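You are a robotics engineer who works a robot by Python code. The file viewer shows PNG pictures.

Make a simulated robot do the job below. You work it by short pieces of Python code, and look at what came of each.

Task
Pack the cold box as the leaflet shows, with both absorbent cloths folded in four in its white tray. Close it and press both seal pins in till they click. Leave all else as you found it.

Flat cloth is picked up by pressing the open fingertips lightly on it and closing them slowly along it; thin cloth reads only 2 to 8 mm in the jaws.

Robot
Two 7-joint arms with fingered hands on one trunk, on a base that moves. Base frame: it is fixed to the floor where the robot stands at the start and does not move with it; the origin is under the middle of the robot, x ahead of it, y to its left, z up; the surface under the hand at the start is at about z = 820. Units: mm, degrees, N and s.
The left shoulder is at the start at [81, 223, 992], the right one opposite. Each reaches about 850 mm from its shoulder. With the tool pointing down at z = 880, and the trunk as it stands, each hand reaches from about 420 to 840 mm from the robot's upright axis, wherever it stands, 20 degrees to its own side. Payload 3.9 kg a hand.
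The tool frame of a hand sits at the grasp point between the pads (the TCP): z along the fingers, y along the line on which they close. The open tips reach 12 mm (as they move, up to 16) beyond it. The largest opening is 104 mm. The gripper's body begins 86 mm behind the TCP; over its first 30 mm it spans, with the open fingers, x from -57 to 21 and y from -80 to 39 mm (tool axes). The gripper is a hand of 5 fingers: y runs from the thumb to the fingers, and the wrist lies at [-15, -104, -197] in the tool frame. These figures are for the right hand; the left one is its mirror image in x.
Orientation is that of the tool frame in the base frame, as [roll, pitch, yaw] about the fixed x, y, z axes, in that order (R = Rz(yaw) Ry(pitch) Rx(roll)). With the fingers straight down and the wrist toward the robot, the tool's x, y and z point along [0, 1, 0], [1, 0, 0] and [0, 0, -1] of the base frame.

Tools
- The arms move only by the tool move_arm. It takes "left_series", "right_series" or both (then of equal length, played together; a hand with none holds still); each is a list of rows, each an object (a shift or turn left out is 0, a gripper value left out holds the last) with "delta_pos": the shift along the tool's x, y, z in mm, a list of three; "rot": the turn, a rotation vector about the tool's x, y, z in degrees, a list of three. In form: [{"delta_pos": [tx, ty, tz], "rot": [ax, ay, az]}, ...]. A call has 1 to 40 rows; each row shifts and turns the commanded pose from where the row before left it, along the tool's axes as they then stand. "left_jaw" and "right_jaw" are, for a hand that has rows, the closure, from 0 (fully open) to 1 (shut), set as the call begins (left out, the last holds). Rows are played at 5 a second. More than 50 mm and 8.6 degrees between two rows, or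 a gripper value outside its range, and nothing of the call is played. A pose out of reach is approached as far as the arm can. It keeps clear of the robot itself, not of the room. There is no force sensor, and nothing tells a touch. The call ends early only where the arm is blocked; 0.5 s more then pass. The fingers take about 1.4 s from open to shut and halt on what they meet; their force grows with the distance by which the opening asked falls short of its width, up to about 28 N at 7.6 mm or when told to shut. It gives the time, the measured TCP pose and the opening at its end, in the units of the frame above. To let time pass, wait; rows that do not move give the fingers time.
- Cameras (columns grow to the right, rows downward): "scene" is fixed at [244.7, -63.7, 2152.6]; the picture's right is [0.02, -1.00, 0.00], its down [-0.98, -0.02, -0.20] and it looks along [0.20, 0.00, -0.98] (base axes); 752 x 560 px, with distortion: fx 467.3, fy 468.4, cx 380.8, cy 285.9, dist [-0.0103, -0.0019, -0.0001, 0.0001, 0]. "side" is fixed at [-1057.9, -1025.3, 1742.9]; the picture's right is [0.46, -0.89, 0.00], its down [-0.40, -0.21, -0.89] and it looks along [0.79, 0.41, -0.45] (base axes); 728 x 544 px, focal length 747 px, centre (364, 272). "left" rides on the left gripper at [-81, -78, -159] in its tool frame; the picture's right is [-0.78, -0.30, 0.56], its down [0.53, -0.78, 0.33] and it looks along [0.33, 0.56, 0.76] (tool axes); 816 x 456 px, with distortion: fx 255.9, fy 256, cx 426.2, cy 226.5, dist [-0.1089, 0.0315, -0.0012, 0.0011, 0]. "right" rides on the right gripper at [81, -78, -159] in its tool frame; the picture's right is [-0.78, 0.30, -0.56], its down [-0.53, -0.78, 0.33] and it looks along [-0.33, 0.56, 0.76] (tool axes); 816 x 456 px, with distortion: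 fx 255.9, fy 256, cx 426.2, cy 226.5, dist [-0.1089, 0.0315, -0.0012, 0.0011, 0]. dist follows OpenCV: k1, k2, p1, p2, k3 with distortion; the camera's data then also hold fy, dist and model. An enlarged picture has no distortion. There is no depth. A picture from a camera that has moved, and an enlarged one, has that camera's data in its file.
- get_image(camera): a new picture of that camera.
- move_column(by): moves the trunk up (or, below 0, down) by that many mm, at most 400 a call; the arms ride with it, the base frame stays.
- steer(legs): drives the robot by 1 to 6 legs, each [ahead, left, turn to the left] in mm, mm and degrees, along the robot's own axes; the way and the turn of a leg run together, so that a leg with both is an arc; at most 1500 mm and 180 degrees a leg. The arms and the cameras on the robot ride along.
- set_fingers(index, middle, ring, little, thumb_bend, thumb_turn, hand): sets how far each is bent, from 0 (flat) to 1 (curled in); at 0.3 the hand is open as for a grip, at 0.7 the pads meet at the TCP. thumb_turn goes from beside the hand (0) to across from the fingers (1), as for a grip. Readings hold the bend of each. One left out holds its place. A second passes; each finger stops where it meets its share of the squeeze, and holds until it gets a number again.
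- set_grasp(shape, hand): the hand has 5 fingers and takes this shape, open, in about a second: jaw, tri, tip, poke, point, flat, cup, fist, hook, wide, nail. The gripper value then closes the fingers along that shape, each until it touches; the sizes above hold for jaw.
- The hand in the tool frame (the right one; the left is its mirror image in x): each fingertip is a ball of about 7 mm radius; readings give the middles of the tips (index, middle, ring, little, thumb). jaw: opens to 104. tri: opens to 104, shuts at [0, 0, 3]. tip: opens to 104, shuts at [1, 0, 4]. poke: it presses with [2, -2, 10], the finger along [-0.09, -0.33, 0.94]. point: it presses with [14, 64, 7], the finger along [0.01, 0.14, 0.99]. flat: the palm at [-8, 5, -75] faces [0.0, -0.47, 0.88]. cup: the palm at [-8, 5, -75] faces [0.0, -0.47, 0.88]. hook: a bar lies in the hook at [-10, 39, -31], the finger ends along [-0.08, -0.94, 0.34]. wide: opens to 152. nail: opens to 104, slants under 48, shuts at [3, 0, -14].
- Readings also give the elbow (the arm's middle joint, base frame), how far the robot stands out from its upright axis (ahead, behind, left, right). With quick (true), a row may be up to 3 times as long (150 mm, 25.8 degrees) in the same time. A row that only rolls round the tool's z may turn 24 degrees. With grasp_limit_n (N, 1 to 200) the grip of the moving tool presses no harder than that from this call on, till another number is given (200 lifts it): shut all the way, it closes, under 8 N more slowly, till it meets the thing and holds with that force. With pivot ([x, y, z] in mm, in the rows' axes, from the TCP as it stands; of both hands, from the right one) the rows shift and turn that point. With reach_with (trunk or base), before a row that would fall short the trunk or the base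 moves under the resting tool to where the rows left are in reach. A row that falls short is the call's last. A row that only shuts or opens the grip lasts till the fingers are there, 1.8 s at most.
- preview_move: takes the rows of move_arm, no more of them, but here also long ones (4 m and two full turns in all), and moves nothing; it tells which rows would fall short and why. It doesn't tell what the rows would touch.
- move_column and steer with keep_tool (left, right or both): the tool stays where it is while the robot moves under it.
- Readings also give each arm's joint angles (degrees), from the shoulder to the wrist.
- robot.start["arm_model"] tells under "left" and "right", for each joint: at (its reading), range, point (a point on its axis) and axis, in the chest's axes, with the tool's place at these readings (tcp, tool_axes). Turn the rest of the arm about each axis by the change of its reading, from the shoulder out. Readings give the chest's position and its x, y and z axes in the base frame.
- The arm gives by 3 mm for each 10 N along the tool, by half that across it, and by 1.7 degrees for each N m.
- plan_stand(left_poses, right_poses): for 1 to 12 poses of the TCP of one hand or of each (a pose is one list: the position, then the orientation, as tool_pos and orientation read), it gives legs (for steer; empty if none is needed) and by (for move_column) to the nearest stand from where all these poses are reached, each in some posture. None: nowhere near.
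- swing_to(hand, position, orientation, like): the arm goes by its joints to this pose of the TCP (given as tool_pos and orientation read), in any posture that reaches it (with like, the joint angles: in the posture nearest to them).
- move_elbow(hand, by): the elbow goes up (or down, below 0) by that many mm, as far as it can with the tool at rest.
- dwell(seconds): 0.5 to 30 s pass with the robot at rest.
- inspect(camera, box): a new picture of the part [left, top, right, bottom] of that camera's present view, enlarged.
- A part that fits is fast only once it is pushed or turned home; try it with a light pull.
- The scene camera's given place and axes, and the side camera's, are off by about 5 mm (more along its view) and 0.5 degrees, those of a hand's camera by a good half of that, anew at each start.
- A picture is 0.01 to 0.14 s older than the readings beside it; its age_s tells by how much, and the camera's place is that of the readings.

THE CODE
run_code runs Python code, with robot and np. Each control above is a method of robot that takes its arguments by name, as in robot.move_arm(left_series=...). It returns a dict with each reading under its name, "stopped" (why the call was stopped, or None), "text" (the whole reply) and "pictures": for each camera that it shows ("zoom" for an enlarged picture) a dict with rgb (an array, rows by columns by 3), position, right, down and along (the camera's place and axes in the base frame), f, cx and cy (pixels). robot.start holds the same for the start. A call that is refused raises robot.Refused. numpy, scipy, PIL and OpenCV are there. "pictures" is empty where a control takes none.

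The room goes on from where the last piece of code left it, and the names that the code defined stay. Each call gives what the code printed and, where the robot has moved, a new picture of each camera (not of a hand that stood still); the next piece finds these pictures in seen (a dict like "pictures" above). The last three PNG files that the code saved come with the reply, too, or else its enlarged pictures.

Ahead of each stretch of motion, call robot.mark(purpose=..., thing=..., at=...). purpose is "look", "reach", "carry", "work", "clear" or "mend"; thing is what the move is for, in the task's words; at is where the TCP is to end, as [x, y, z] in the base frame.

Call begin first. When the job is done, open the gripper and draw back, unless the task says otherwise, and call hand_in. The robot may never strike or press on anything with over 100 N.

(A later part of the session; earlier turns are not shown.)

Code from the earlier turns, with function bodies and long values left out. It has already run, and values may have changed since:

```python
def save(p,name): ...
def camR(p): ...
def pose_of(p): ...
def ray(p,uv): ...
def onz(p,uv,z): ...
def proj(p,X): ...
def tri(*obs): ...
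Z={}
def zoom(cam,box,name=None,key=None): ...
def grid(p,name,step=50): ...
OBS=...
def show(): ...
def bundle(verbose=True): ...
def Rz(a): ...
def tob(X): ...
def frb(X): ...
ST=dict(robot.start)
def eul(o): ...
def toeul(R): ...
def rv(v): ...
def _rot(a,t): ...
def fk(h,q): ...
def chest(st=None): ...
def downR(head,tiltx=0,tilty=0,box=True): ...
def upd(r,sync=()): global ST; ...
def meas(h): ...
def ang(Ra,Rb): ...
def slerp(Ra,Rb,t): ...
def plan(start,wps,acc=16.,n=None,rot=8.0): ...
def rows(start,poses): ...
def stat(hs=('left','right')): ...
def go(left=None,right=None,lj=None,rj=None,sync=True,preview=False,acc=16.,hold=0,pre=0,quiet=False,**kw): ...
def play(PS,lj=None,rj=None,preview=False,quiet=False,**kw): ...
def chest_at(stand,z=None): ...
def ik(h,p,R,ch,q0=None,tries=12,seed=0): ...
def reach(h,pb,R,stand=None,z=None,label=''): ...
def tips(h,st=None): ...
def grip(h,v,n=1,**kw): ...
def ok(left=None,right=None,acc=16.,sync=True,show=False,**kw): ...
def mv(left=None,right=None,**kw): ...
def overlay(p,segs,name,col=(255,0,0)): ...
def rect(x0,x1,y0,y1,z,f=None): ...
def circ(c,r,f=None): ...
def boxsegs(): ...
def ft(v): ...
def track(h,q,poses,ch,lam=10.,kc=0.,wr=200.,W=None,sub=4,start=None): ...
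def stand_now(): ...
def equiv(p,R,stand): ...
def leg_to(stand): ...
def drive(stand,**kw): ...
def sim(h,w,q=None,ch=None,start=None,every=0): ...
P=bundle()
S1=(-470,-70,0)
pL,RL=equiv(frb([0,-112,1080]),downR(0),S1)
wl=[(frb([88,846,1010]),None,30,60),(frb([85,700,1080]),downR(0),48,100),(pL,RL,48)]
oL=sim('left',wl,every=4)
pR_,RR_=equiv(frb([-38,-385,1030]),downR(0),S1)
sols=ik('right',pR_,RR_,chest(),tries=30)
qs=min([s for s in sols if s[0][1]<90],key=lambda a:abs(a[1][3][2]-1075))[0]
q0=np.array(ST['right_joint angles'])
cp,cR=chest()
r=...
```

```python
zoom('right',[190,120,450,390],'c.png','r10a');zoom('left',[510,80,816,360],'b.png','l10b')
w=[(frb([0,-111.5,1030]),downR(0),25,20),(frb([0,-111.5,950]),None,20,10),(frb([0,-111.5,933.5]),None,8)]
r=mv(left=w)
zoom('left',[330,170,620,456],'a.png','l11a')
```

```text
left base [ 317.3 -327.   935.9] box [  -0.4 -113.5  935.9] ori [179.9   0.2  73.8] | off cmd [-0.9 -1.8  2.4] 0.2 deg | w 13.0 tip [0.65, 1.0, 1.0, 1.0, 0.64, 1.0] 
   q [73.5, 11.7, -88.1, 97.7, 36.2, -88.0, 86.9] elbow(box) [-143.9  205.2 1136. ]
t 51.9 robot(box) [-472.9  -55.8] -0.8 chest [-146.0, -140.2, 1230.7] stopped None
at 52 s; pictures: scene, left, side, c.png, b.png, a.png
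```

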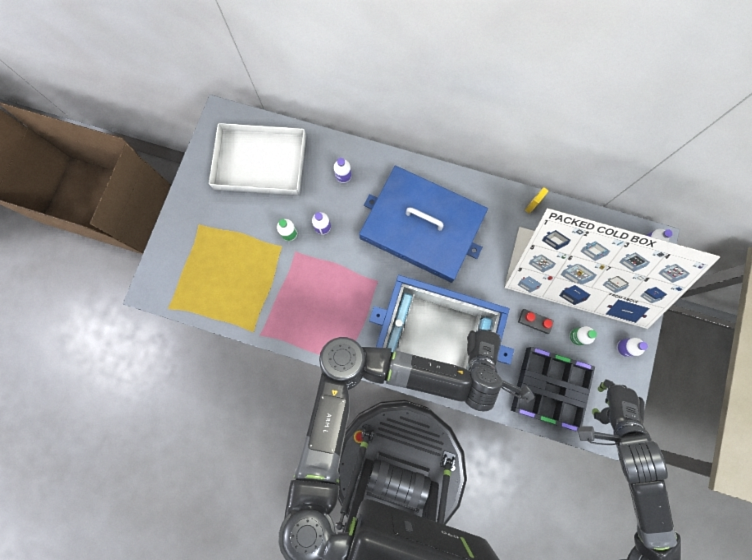

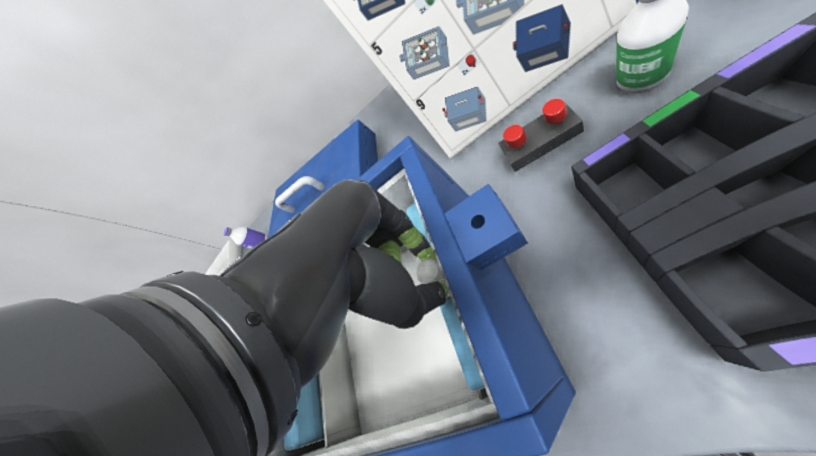

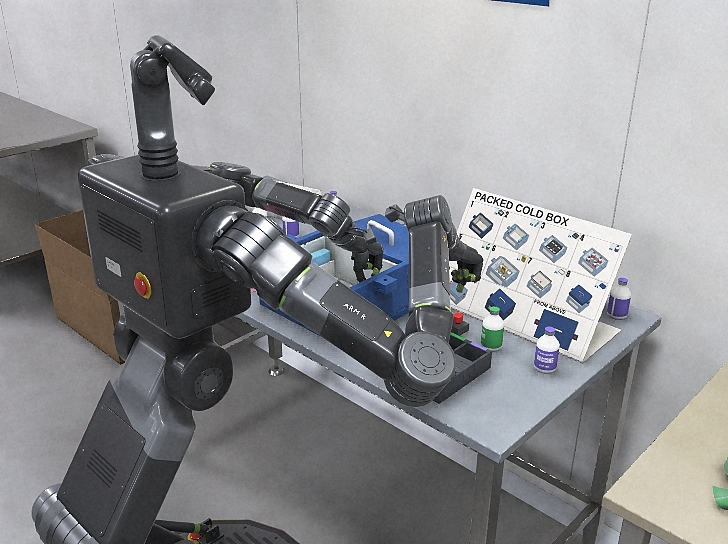

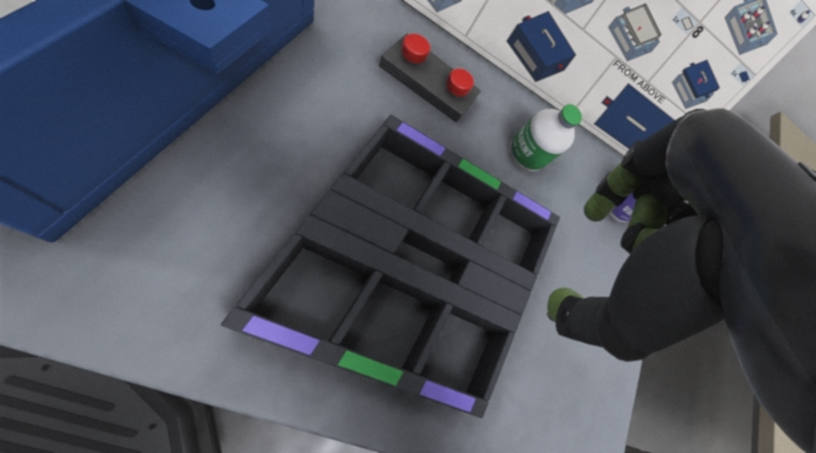

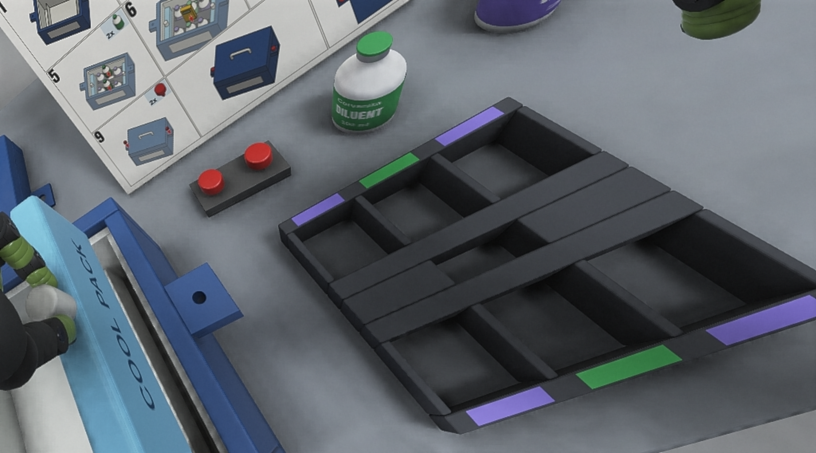

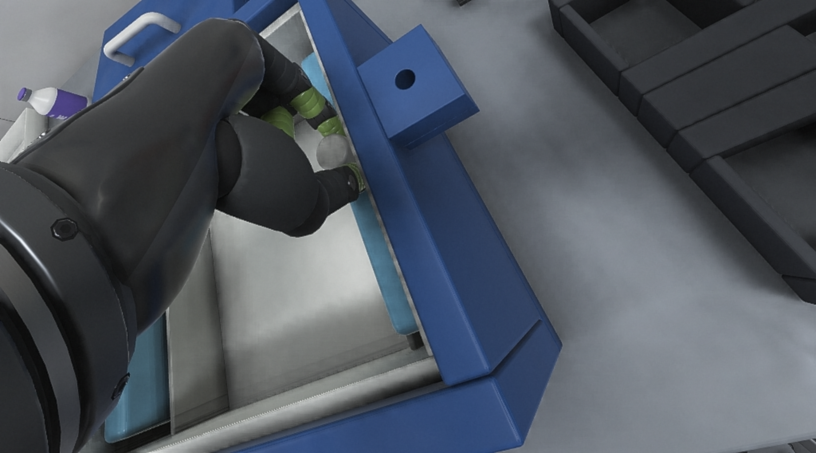

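```python
OBS['rkG1']+=[('r10a',(397,387)),('l10b',(683,358))];OBS['rkG2']+=[('r10a',(346,350)),('l10b',(576,374))];OBS['rkP1']+=[('r10a',(471,412))]
OBS['rkP2']+=[('r10a',(402,122)),('l10b',(292,217))];OBS['rkP3']+=[('r10a',(548,220)),('l10b',(506,115))]
OBS['rkP4']=[('r10a',(242,333)),('l10b',(478,426)),('sRack',(152,425)),('dRack',(75,252))]
OBS['pin1']+=[('r10a',(416,46.5)),('l10b',(210,179))];OBS['pin2']+=[('r10a',(461,80)),('l10b',(258,153))];OBS['gR']+=[('r10a',(571,115)),('l10b',(374,42))]
OBS['earR']+=[('l10b',(199,297)),('l11a',(405,79)),('l10a',(487,146.5))]
P=bundle();BC=(P['earL']+P['earR'])/2; d=P['earL']-P['earR']; BA=np.degrees(np.arctan2(d[1],d[0]))-90;print(BC,BA)
for k in P:
    if k[:2] in('rk','pi','gR','pR','pB','pL','gL','ea'): print(k,tob(P[k]))
c=np.array([tob(onz(Z['sRack'],uv,866)) for uv in[(223,40),(596,156),(510,540),(125,418)]]);print(c,c.mean(0))
c=np.array([tob(onz(Z['sRack'],uv,866)) for uv in[(346,103),(458,139),(434,246),(322,210),(293,324),(406,359),(382,470),(269,433),(310,243),(427,281),(418,326),(302,288)]]);print(c)
```

```text
[[-0.02  0.62 -0.03  2.94 -2.19 -1.11]
 [-0.19  0.11 -0.33 -3.96 -0.3   3.72]
 [ 0.16 -0.08 -0.01 -2.96 -0.14 -6.45]
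 [-0.17  0.02  0.32  0.89 -1.84 -4.61]]
big: [('bFL', 'rbox', [2.7, 0.1]), ('lidNL', 'rLid', [0.1, 3.4]), ('lidNL', 'l7a', [2.2, -1.7]), ('pin1', 'r10a', [1.0, -2.5]), ('thb', 'dL1', [2.6, -0.8]), ('i2', 's2a', [-0.3, -3.0]), ('t2', 'd2a', [0.8, -4.7]), ('t2', 's2a', [2.7, 2.4]), ('t2', 'r2a', [1.3, 3.6]), ('i8', 'l8a', [6.3, -1.2]), ('t8', 'l8a', [-3.4, 2.8])]
[ 349.3 -217.9  962.8] -16.130418405645216
earL [ -0.  167.9 962.7]
earR [   0.  -167.9  962.9]
gR [ 124.2 -384.8  920.2]
pR [ 133.1 -519.8  920.6]
pBack [ 457.1 -526.7  919. ]
pL1 [390.7 399.2 920.6]
pL2 [218.9 408.4 920.7]
gL [171.  496.3 921. ]
pinkFL [123.9 462.8 822.2]
pin2 [ 128.9 -284.   862.5]
pin1 [ 132.9 -234.4  862.8]
rkG1 [-126.8 -363.5  866.2]
rkG2 [-117.8 -323.2  866.4]
rkP1 [-126.8 -421.4  866.5]
rkP2 [  51.4 -265.6  865.9]
rkP3 [  41.5 -421.9  866.3]
rkP4 [-126.8 -265.2  866.8]
[[  52.4 -254.7  866. ]
 [  51.4 -433.4  866. ]
 [-128.6 -432.7  866. ]
 [-128.1 -252.6  866. ]] [ -38.2 -343.4  866. ]
[[  40.9 -316.6  866. ]
 [  40.1 -370.3  866. ]
 [ -11.  -370.5  866. ]
 [ -10.3 -317.2  866. ]
 [ -64.5 -316.3  866. ]
 [ -64.5 -369.6  866. ]
 [-115.8 -370.2  866. ]
 [-115.1 -317.1  866. ]
 [ -26.6 -315.3  866. ]
 [ -27.4 -371.   866. ]
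 [ -48.4 -371.5  866. ]
 [ -47.5 -316.5  866. ]]
at 52 s; pictures: none, as the robot has not moved
```

```python
robot.mark(purpose='clear',thing='left cool pack',at=frb([40,220,1030]).round().tolist())
grip('left',0.62)
r=upd(robot.set_grasp(shape='tri',hand='right'));print(r['right_bend'],r['right_fingertips'])
robot.mark(purpose='reach',thing='rack',at=frb([-38,-343,856]).round().tolist())
wl=[(frb([0,-110,965]),downR(0),16,12),(frb([0,-100,1030]),None,40,40),(frb([30,230,1030]),None,48)]
wr=[(frb([-38,-375,1000]),downR(0),12,30),(frb([-37.8,-343.4,950]),None,20,30),(frb([-37.8,-343.4,895]),None,20)]
r=mv(left=wl,right=wr,rj=0.25);print(r['right_fingertips'])
zoom('right',[280,150,540,410],None,'r12a')
def racksegs(c,z,a=0):
    f=lambda v: frb(Rz(a)@np.array(v,float)+[c[0],c[1],0])
    return [rect(-90,90,-90,90,z,f)]+[rect(sx*27,sx*79,y-26.5,y+26.5,z,f) for sx in(-1,1) for y in(-57.5,0,57.5)]+[rect(-10.5,10.5,-27.5,27.5,z,f)]
overlay(Z['r12a'],racksegs((-38,-343.4),866)+[([t],(0,255,0)) for t in tips('right')]+[([t-[0,0,40]],(0,255,255)) for t in tips('right')[[0,1,4]]],'a.png')
zoom('side',[365,270,525,390],'b.png');zoom('scene',[360,268,530,400],'c.png')
```

```text
left w 37.8 [0.55, 0.93, 0.95, 0.96, 0.55, 1.0] [[0.4, 26.0, 3.3], [7.9, -4.3, -46.4], [24.6, -6.1, -54.8], [37.3, -8.4, -62.1], [0.2, -26.6, 2.5]] pos [316.7, -327.1, 933.9] None t 54.0
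[0.32, 0.33, 0.95, 0.96, 0.34, 0.98] [[7.6, 54.9, 4.2], [-9.1, 56.4, 4.7], [-24.4, -6.2, -55.9], [-36.4, -8.2, -61.8], [-0.1, -59.2, 2.0]]
left base [ 441.    -5.5 1029.9] box [  29.1  229.6 1029.9] ori [180.   -0.3  74.2] | off cmd [-1.  -0.2 -0.1] 0.4 deg | w 39.6 tip [0.53, 0.93, 0.95, 0.96, 0.54, 1.0] 
   q [77.1, 64.7, -74.1, 111.5, 58.1, -70.8, 50.2] elbow(box) [-297.4  448.  1200. ]
right base [ 217.4 -537.4  895. ] box [ -38.  -343.5  895. ] ori [-179.8    0.    73.6] | off cmd [-0.2 -0.1  0. ] 0.3 deg | w 77.0 tri [0.4, 0.4, 0.95, 0.96, 0.41, 0.99] 
   q [16.7, 48.7, -24.2, 119.0, 30.9, -76.3, 37.7] elbow(box) [-384.4 -525.6 1023. ]
t 59.2 robot(box) [-473.   -56.1] -0.8 chest [-145.7, -138.1, 1231.0] stopped None
[[8.5, 46.3, 4.1], [-9.0, 46.2, 4.2], [-24.4, -6.2, -55.9], [-36.4, -8.2, -61.8], [-0.3, -47.1, 3.4]]
at 59 s; pictures: scene, right, left, side, a.png, b.png, c.png
```

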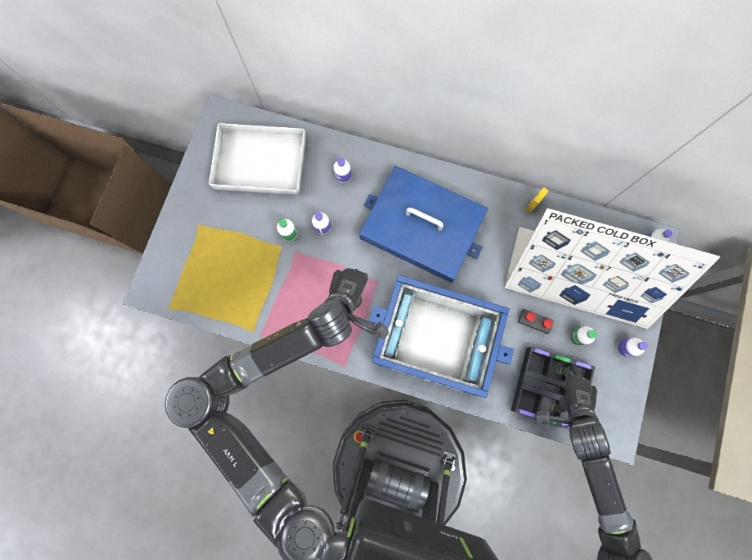

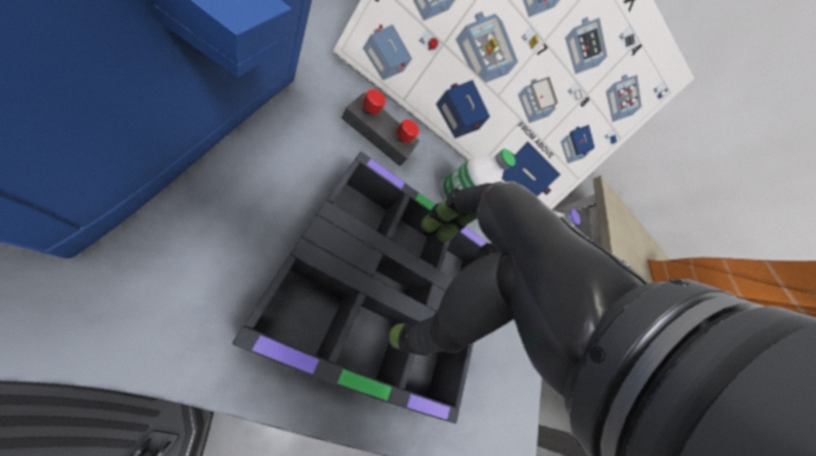

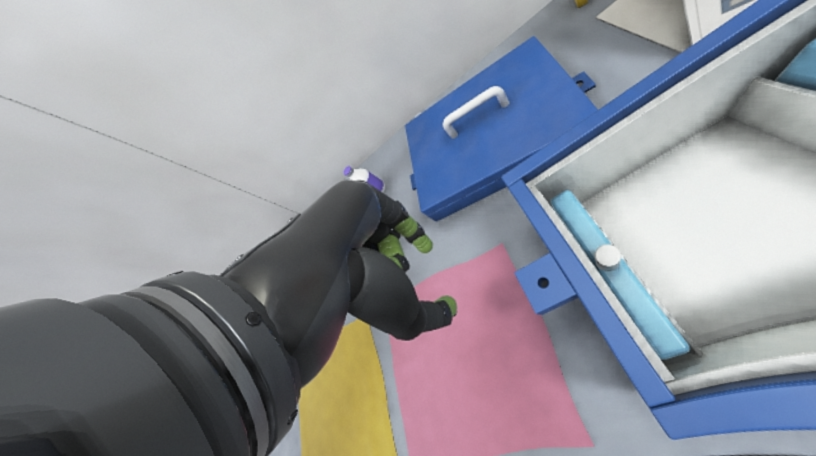

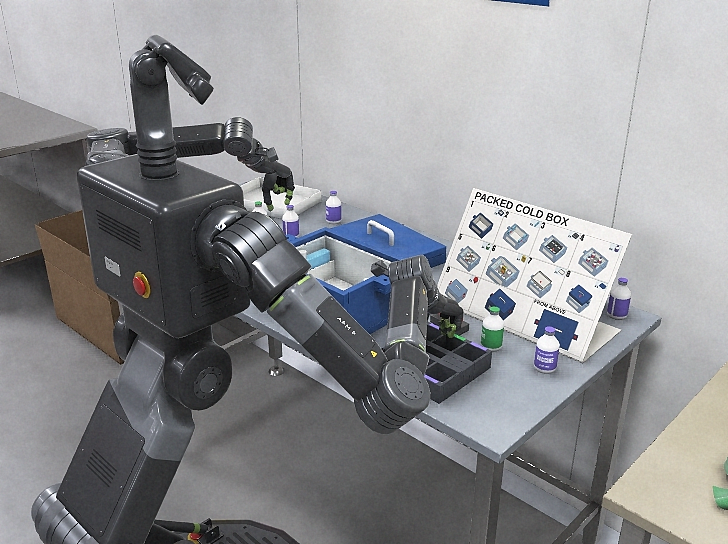

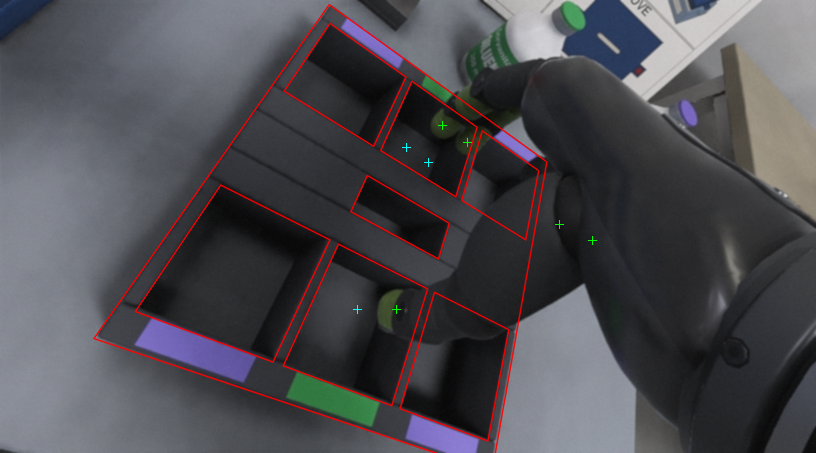

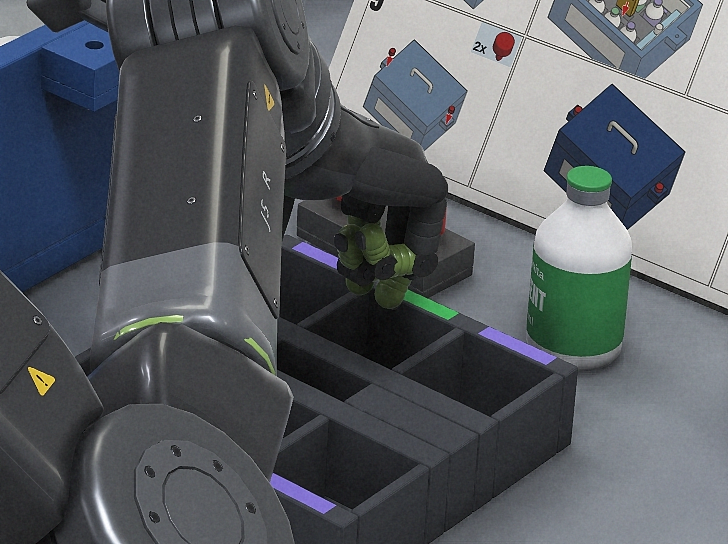

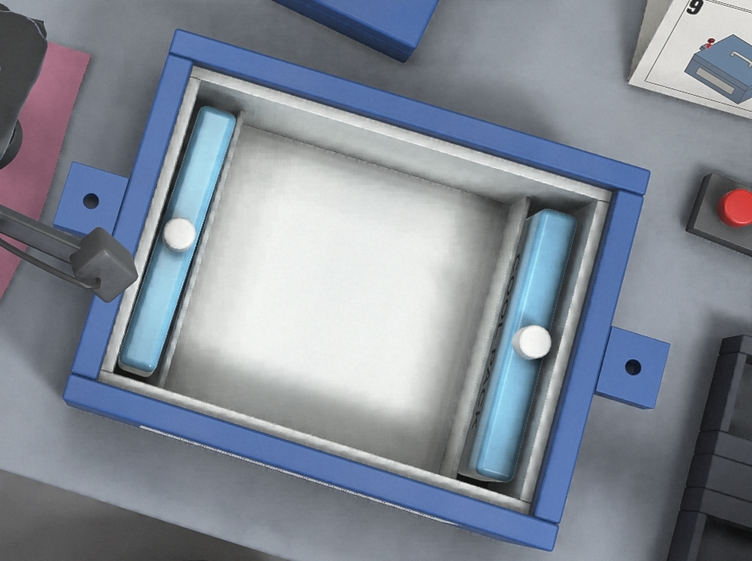

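```python
r=mv(right=[(frb([-37.6,-343.4,855]),downR(0),14)],quiet=True);stat(['right'])
r=grip('right',1);GR=meas('right')
zoom('right',[280,150,540,410],'c.png','r13a')
if 44<r['right_grip_width']<58:
    robot.mark(purpose='carry',thing='rack',at=frb([0,0,877]).round().tolist())
    w=[(frb([-37.6,-343.4,880]),None,12,10),(frb([-35,-340,1020]),None,40,60),(frb([0,0,1015]),downR(0),45)]
    r=mv(right=w,acc=12);print(r['right_fingertips'])
    zoom('right',[200,100,600,456],None,'r13b');zoom('left',[480,80,816,456],None,'l13b')
    c=tob(meas('right')[0]);segs=boxsegs()+[(s,(0,255,0)) for s in racksegs(c[:2]-[0.4,0],c[2]+11)]
    overlay(Z['r13b'],segs,'a.png');overlay(Z['l13b'],segs,'b.png')
```

```text
right base [ 217.9 -537.   855. ] box [ -37.6 -343.   855. ] ori [179.7  -0.1  74.1] | off cmd [0.1 0.4 0. ] 0.4 deg | w 77.0 tri [0.4, 0.4, 0.95, 0.96, 0.41, 0.99] 
   q [12.9, 47.2, -25.6, 115.2, 26.9, -69.6, 37.1] elbow(box) [-397.5 -520.  1011. ]
t 60.5 robot(box) [-473.   -56.1] -0.8 chest [-145.8, -137.9, 1231.0] stopped None
right w 47.5 [0.52, 0.52, 0.96, 0.96, 0.51, 1.0] [[8.9, 30.4, 3.6], [-8.9, 30.3, 4.8], [-24.4, -6.2, -55.9], [-36.4, -8.2, -61.8], [-0.8, -33.1, 4.0]] pos [218.5, -536.9, 855.2] None t 62.1
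right base [ 349.1 -217.2 1014.4] box [  -0.4    0.7 1014.4] ori [179.9   0.   74.1] | off cmd [-0.2  0.7 -0.6] 0.3 deg | w 41.1 tri [0.53, 0.53, 1.0, 1.0, 0.55, 1.0] 
   q [67.3, 4.8, -67.9, 97.9, 30.1, -103.1, 71.7] elbow(box) [-156.9 -297.3 1109. ]
t 66.2 robot(box) [-473.   -56.1] -0.8 chest [-144.0, -136.3, 1231.0] stopped None
[[8.9, 30.4, 3.6], [-7.6, 29.9, 3.8], [-25.1, -5.2, -64.3], [-37.0, -6.1, -69.6], [-0.4, -31.8, 2.4]]
at 66 s; pictures: scene, right, side, c.png, a.png, b.png
```

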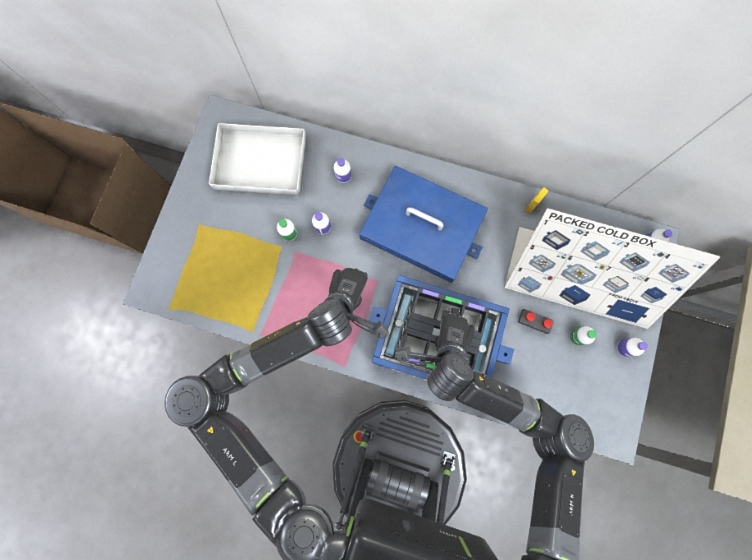

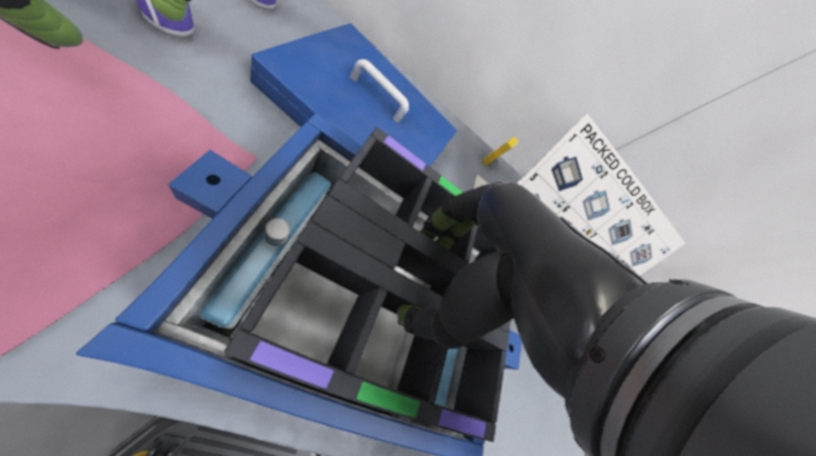

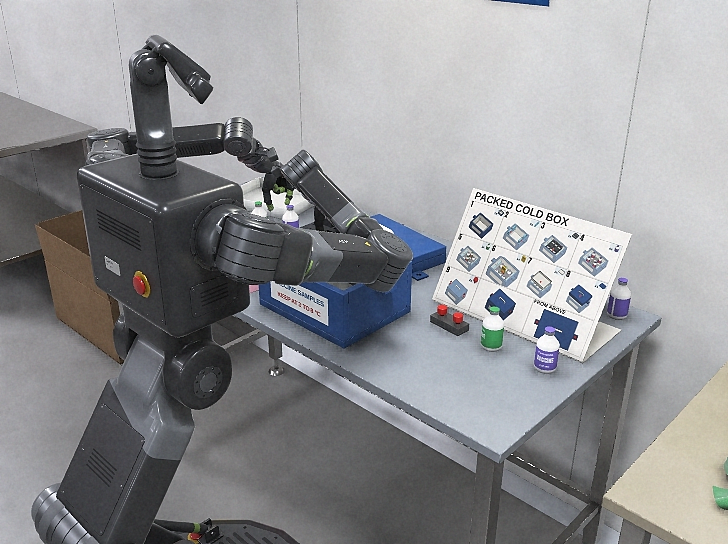

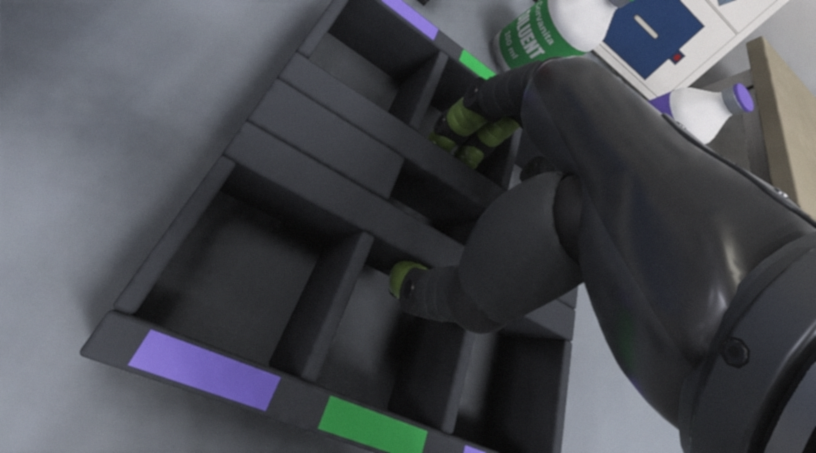

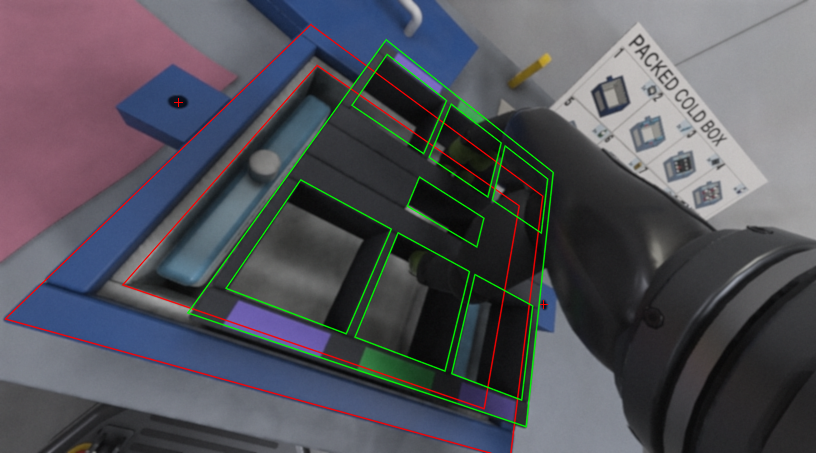

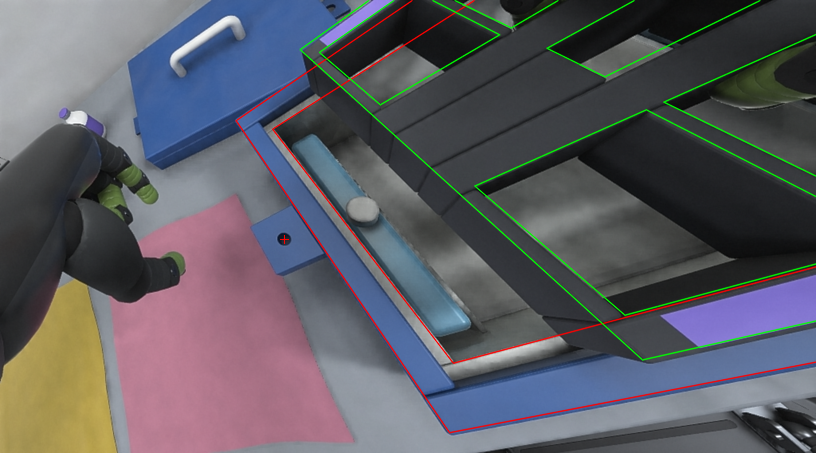

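```python
w=[(frb([0,0,995]),downR(0),12,5),(frb([0,0,935]),None,16,5),(frb([0,0,890]),None,12,5),(frb([0,0,876]),None,7)]
r=mv(right=w);print(r['right_fingertips'])
zoom('right',[200,100,600,456],None,'r14b');zoom('left',[480,80,816,456],None,'l14b')
c=tob(meas('right')[0]);segs=boxsegs()+[(s,(0,255,0)) for s in racksegs(c[:2]-[0.4,0],c[2]+11)]
overlay(Z['r14b'],segs,'a.png');overlay(Z['l14b'],segs,'b.png')
```

```text
right base [ 349.5 -218.9  877. ] box [  0.4  -0.9 877. ] ori [180.    0.1  73.6] | off cmd [ 0.2 -1.   1. ] 0.3 deg | w 41.1 tri [0.53, 0.53, 1.0, 1.0, 0.55, 1.0] 
   q [58.2, 7.2, -80.0, 90.7, 21.6, -87.2, 77.9] elbow(box) [-182.7 -309.  1059. ]
t 69.1 robot(box) [-473.   -56.1] -0.8 chest [-144.5, -136.4, 1231.2] stopped None
[[8.9, 30.4, 3.6], [-8.3, 29.9, 3.7], [-25.1, -5.2, -64.3], [-37.0, -6.1, -69.6], [-0.4, -31.8, 2.4]]
at 69 s; pictures: scene, right, side, a.png, b.png
```

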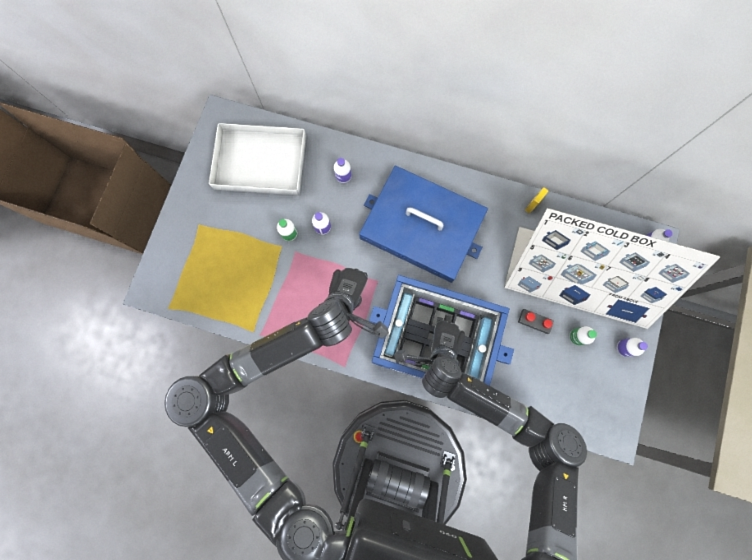

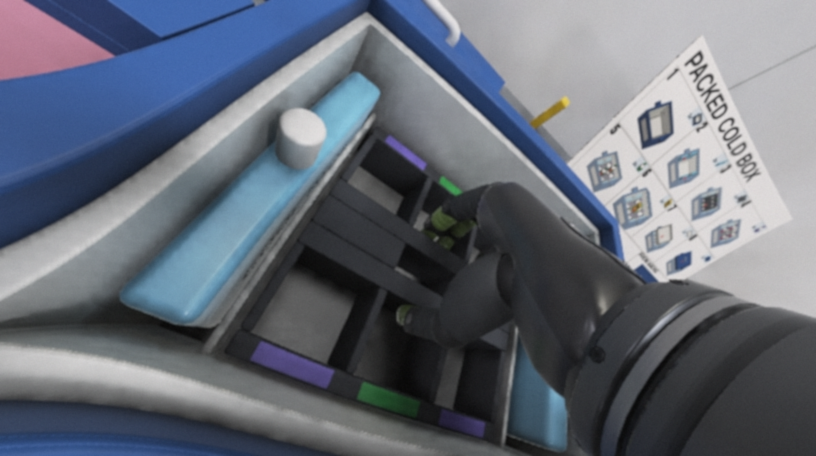

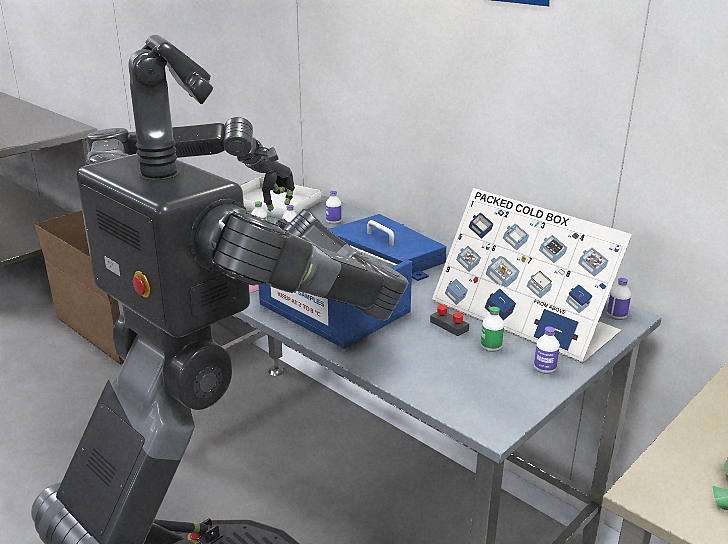

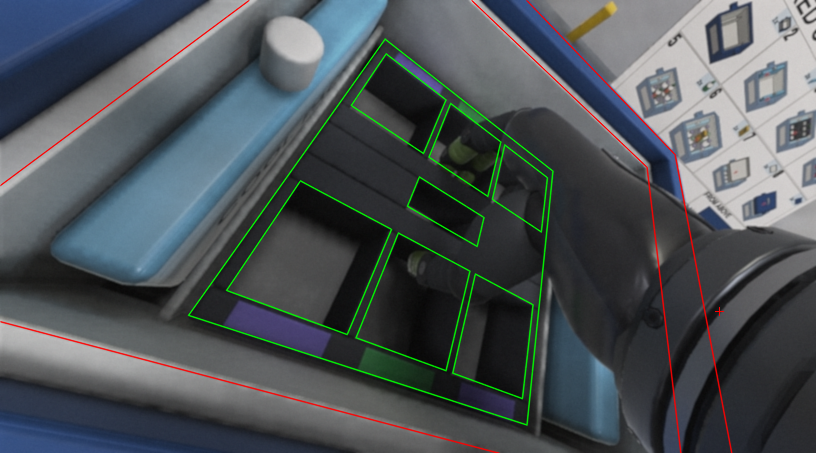

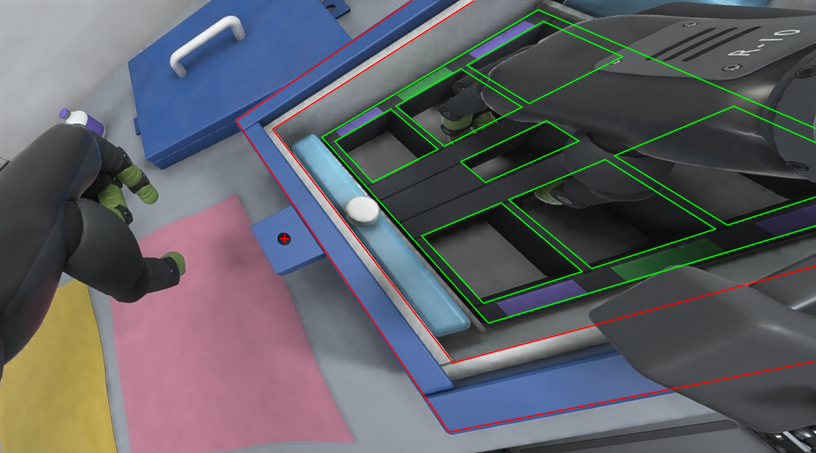

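```python
robot.mark(purpose='clear',thing='rack',at=frb([0,0,1000]).round().tolist())
grip('right',0.32)
b=tob(P['pR']);Rb=downR(-5)
def capgrip(top,R,dz=-3.3,dy=-1.0): return np.array(top)+R@[0,dy,0]+[0,0,dz]
g=capgrip(P['pR'],Rb)
w=[(frb([0,-1,920]),downR(0),25,10),(frb([0,-5,1015]),None,45,50),(g+[0,0,90],Rb,48,70),(g+[0,0,25],None,25,5),(g,None,12)]
sim('right',w,every=8)
robot.mark(purpose='reach',thing='vaccine bottle',at=g.round().tolist())
r=mv(right=w)
def capcheck(h,top,name,box=None):
    p=zoom(h,box or ([330,190,510,370] if h=='right' else [340,190,520,370]),None,'cap')
    overlay(p,[circ(top,11,lambda v:np.array(v)),circ(np.array(top)-[0,0,70],24.5,lambda v:np.array(v))]+[([t],(0,255,0)) for t in tips(h)[[0,1,4]]],name);return p
capcheck('right',P['pR'],'a.png')
zoom('scene',[380,275,500,395],None,'s15');overlay(Z['s15'],racksegs((0,-0.9),887.5),'b.png')
```

```text
right w 70.8 [0.43, 0.43, 0.96, 0.97, 0.43, 0.99] [[9.4, 42.0, 4.2], [-9.1, 42.0, 3.4], [-25.2, -7.7, -56.4], [-36.3, -8.3, -62.8], [-0.1, -44.2, 2.8]] pos [349.3, -218.8, 876.3] None t 70.6
 sim right 0 [ 59.   7. -79.  91.  22. -88.  77.] elb [-181. -308. 1064.] wr [-104.  -15. 1083.] err 0.1
 sim right 8 [ 66.  38. -61. 105.  42. -87.  57.] elb [-217. -473. 1128.] wr [ -49. -234. 1209.] err 0.2
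 sim right 16 [ 62.  53. -54.  65.  62. -57.  12.] elb [-276. -536. 1142.] wr [  27. -526. 1155.] err 0.1
 sim right 19 [ 58.  52. -55.  63.  62. -53.  12.] elb [-276. -530. 1127.] wr [  27. -526. 1115.] err 0.1
  max err 0.2 min elbow z 1064 min margin [101.  30.  68.  38. 101.  15.  95.]
right base [ 332.  -753.3  917.2] box [ 132.1 -519.1  917.2] ori [-179.8    0.2   68.9] | off cmd [ 0.2  0.6 -0.1] 0.3 deg | w 70.6 tri [0.43, 0.43, 0.95, 0.96, 0.43, 0.99] 
   q [58.1, 51.9, -54.3, 64.3, 60.6, -53.4, 13.2] elbow(box) [-276.6 -535.  1126. ]
t 75.8 robot(box) [-473.   -56.1] -0.8 chest [-144.9, -138.7, 1230.8] stopped None
at 76 s; pictures: scene, right, side, a.png, b.png
```

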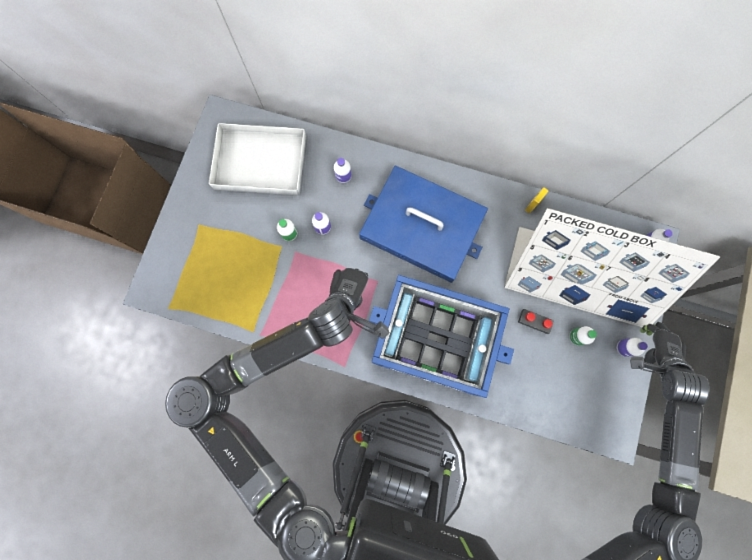

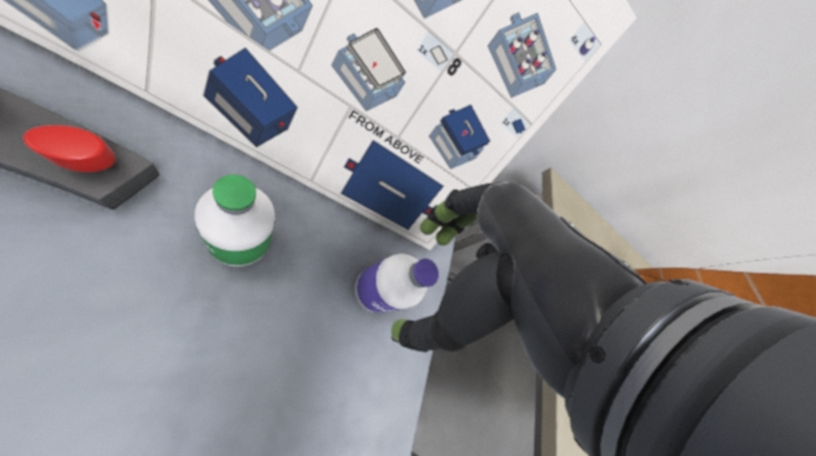

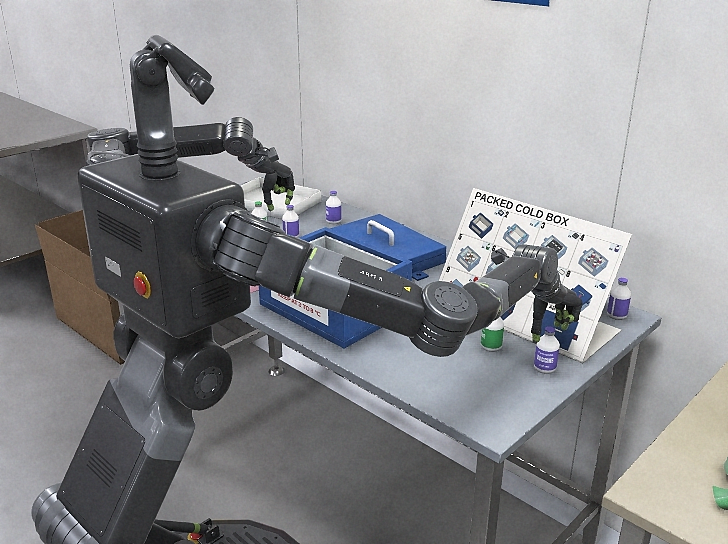

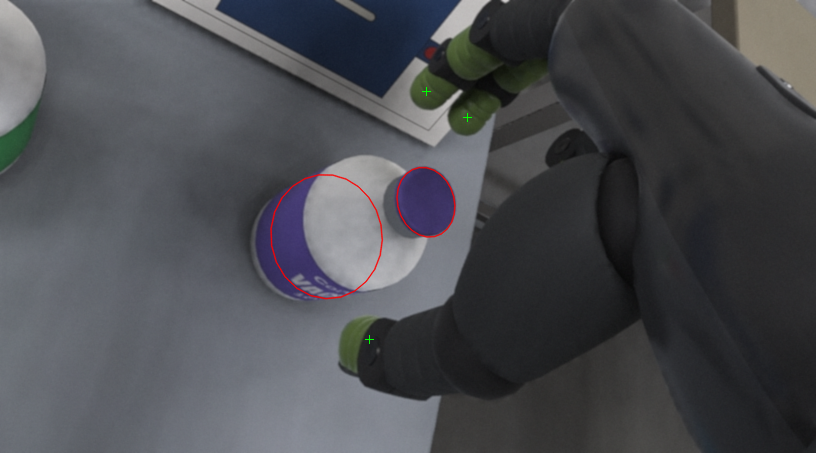

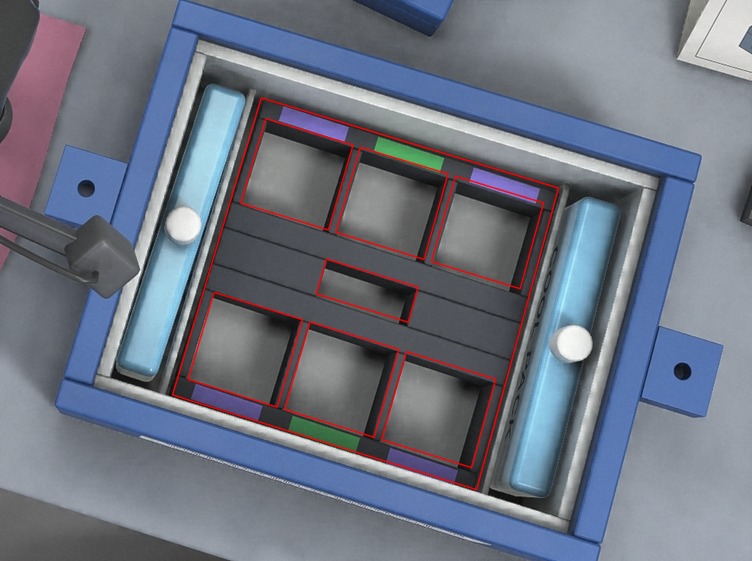

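```python
def fit2(model,obs):
    A=np.array(model,float)[:,:2];B=np.array(obs,float)[:,:2];a=A-A.mean(0);b=B-B.mean(0)
    th=np.degrees(np.arctan2((a[:,0]*b[:,1]-a[:,1]*b[:,0]).sum(),(a*b).sum()));R=Rz(th)[:2,:2];t=B.mean(0)-R@A.mean(0)
    return t,th,np.linalg.norm(A@R.T+t-B,axis=1)
RK,RKA,e=fit2([(89.4,77.8),(79.5,-78.5),(-88.8,78.2),(-88.8,-78)],[tob(onz(Z['s15'],uv,887.5)) for uv in[(282,105),(538,203),(191,401),(453,485)]]);print(RK,RKA,e)
def pocket(i,j,z): return frb(Rz(RKA)@np.array([i*52.8,j*57.5,z])+[RK[0],RK[1],0])
r=grip('right',1);G=meas('right')
capcheck('right',P['pR'],'c.png')
if 10<r['right_grip_width']<26:
    Rp=downR(15);tg=capgrip(pocket(-1,-1,942.1),Rp)
    robot.mark(purpose='carry',thing='vaccine bottle',at=tg.round().tolist())
    w=[(G[0]+[0,0,25],None,15,10),(G[0]+[0,0,165],None,45,90),(tg+[0,0,145],Rp,48,25),(tg+[0,0,62],None,22)]
    sim('right',w,every=8)
    r=mv(right=w,acc=12);print(r['right_fingertips'])
    def bottlecheck(h,off=(0,1,-3.3),rng=None):
        p,R=meas(h);top=p+R@np.array(off,float);I=lambda v:np.array(v)
        segs=racksegs(RK,887.5,RKA)+[(circ(top,11,I),(0,255,0)),(circ(top-[0,0,93],24.5,I),(0,255,0)),(circ(top-[0,0,37],24.5,I),(0,255,0))]
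        overlay(zoom(h,[290,180,510,400] if h=='right' else [340,180,560,400],None,'bh'),segs,'a.png')
        return segs
    segs=bottlecheck('right');overlay(zoom('left',[560,100,816,400],None,'bo'),segs,'b.png')
```

```text
[-1.5 -1.5] -0.7043216496699825 [0.9 1.5 1.  0.7]
right w 10.6 [0.67, 0.67, 0.99, 1.0, 0.63, 1.0] [[9.0, 11.5, 3.1], [-8.9, 10.9, 4.5], [-25.8, -7.1, -60.7], [-36.6, -6.8, -67.0], [-0.3, -15.7, 3.8]] pos [332.0, -753.5, 916.4] None t 78.8
 sim right 0 [ 59.  52. -54.  64.  61. -54.  13.] elb [-275. -533. 1129.] wr [  28. -525. 1123.] err 0.1
 sim right 8 [ 71.  54. -54. 101.  59. -82.  36.] elb [-265. -540. 1172.] wr [ -41. -367. 1280.] err 0.1
 sim right 16 [ 73.  20. -68. 118.  45. -99.  67.] elb [-162. -384. 1143.] wr [-153. -100. 1248.] err 0.0
 sim right 19 [ 68.  22. -73. 118.  39. -94.  68.] elb [-174. -391. 1116.] wr [-153. -100. 1198.] err 0.0
  max err 0.1 min elbow z 1116 min margin [ 95.  43.  74.  26. 101.  14. 104.]
right base [ 279.5 -258.7 1002.5] box [ -55.7  -58.5 1002.5] ori [180.   -0.4  88.9] | off cmd [ 0.2 -0.   1.7] 0.4 deg | w 9.0 tri [0.73, 0.61, 1.0, 1.0, 0.64, 1.0] 
   q [67.5, 22.1, -72.3, 118.3, 39.1, -94.5, 68.1] elbow(box) [-174.  -392.9 1116. ]
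t 84.1 robot(box) [-473.   -56.1] -0.8 chest [-144.5, -136.9, 1231.8] stopped None
[[7.3, 1.0, 0.2], [-7.0, 15.7, 6.6], [-25.2, -4.6, -65.8], [-37.0, -7.0, -70.7], [-6.3, -11.5, 0.9]]
at 84 s; pictures: scene, right, side, c.png, a.png, b.png
```

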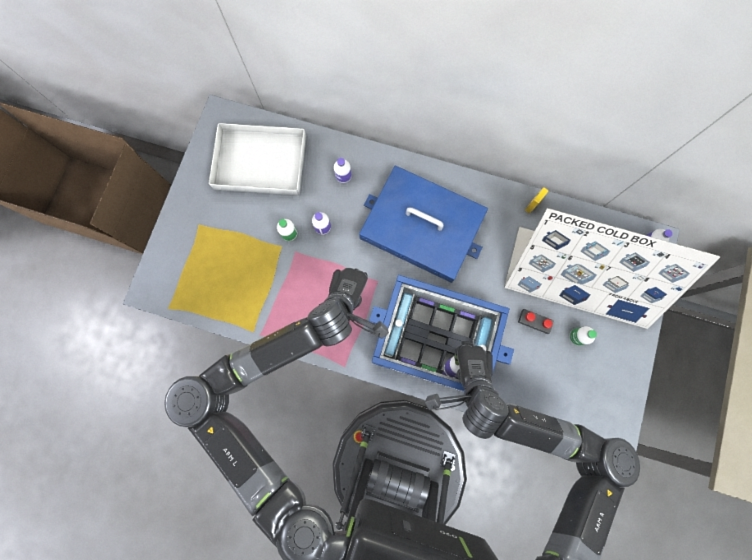

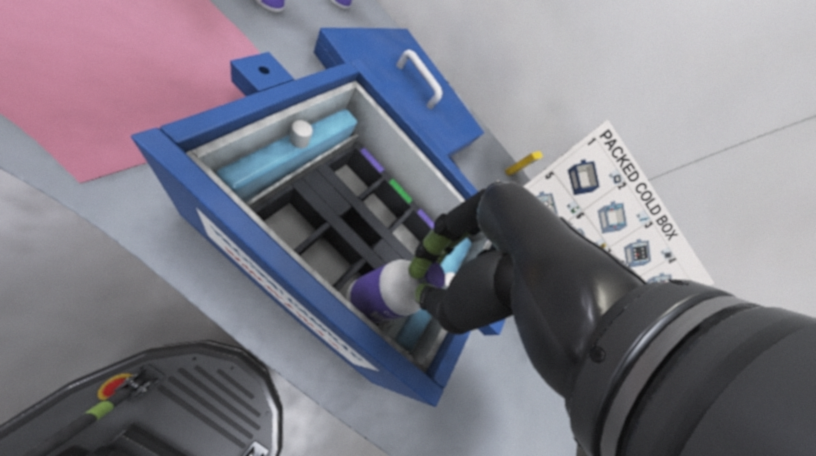

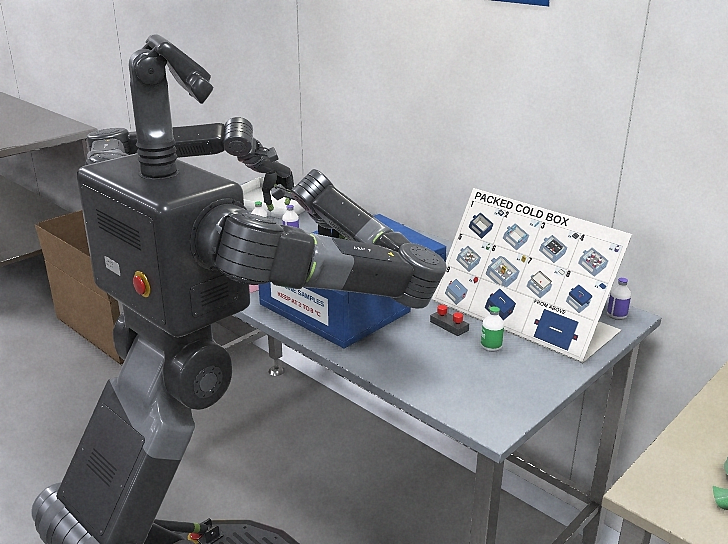

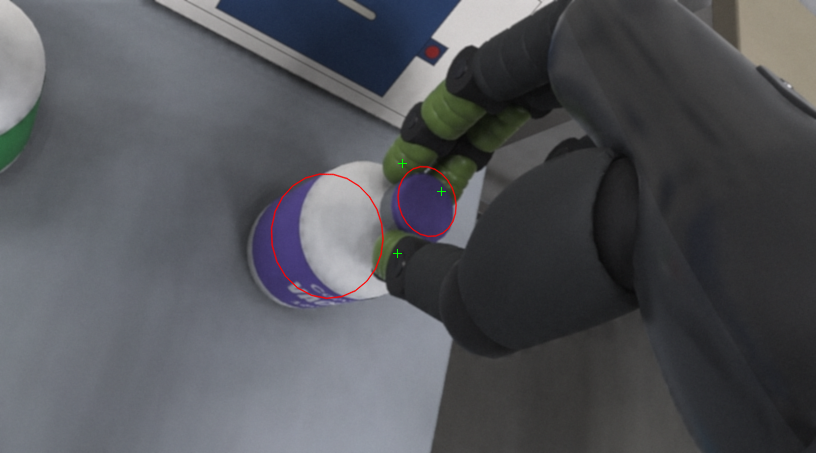

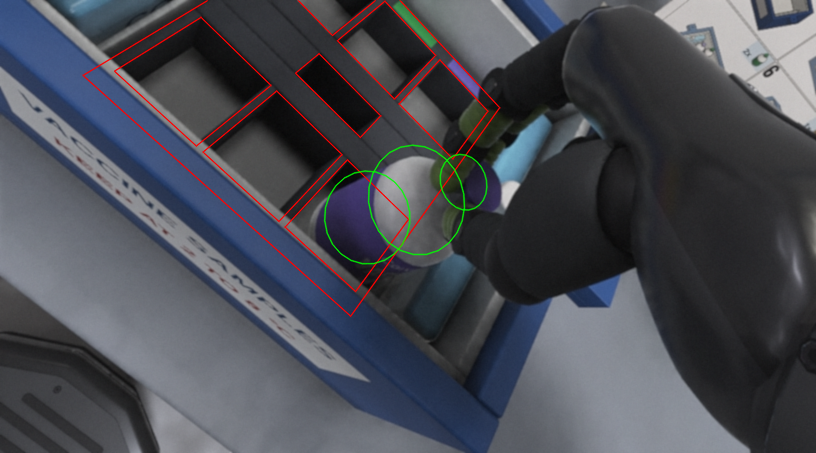

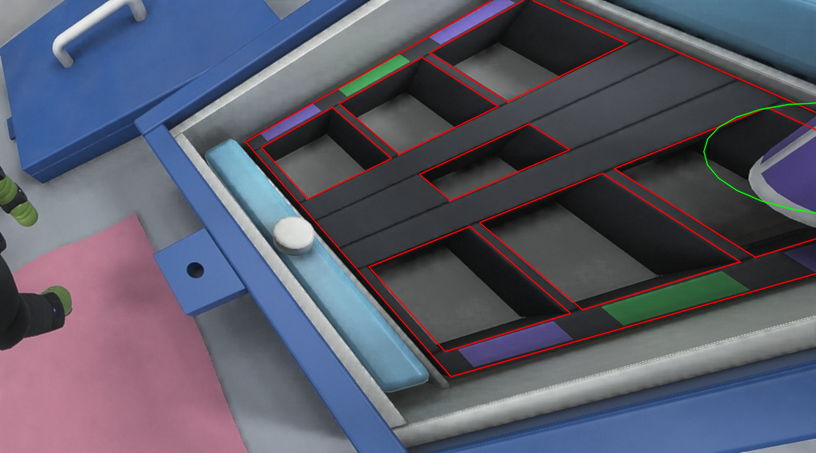

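```python
zoom('right',[335,225,475,345],'a.png','r16')
zoom('scene',[430,335,500,395],'b.png','s16')
zoom('left',[700,90,816,300],'c.png','l16')
print(Z['l16']['rgb'].shape)
```

```text
(453, 816, 3)
at 84 s; pictures: a.png, b.png, c.png
```

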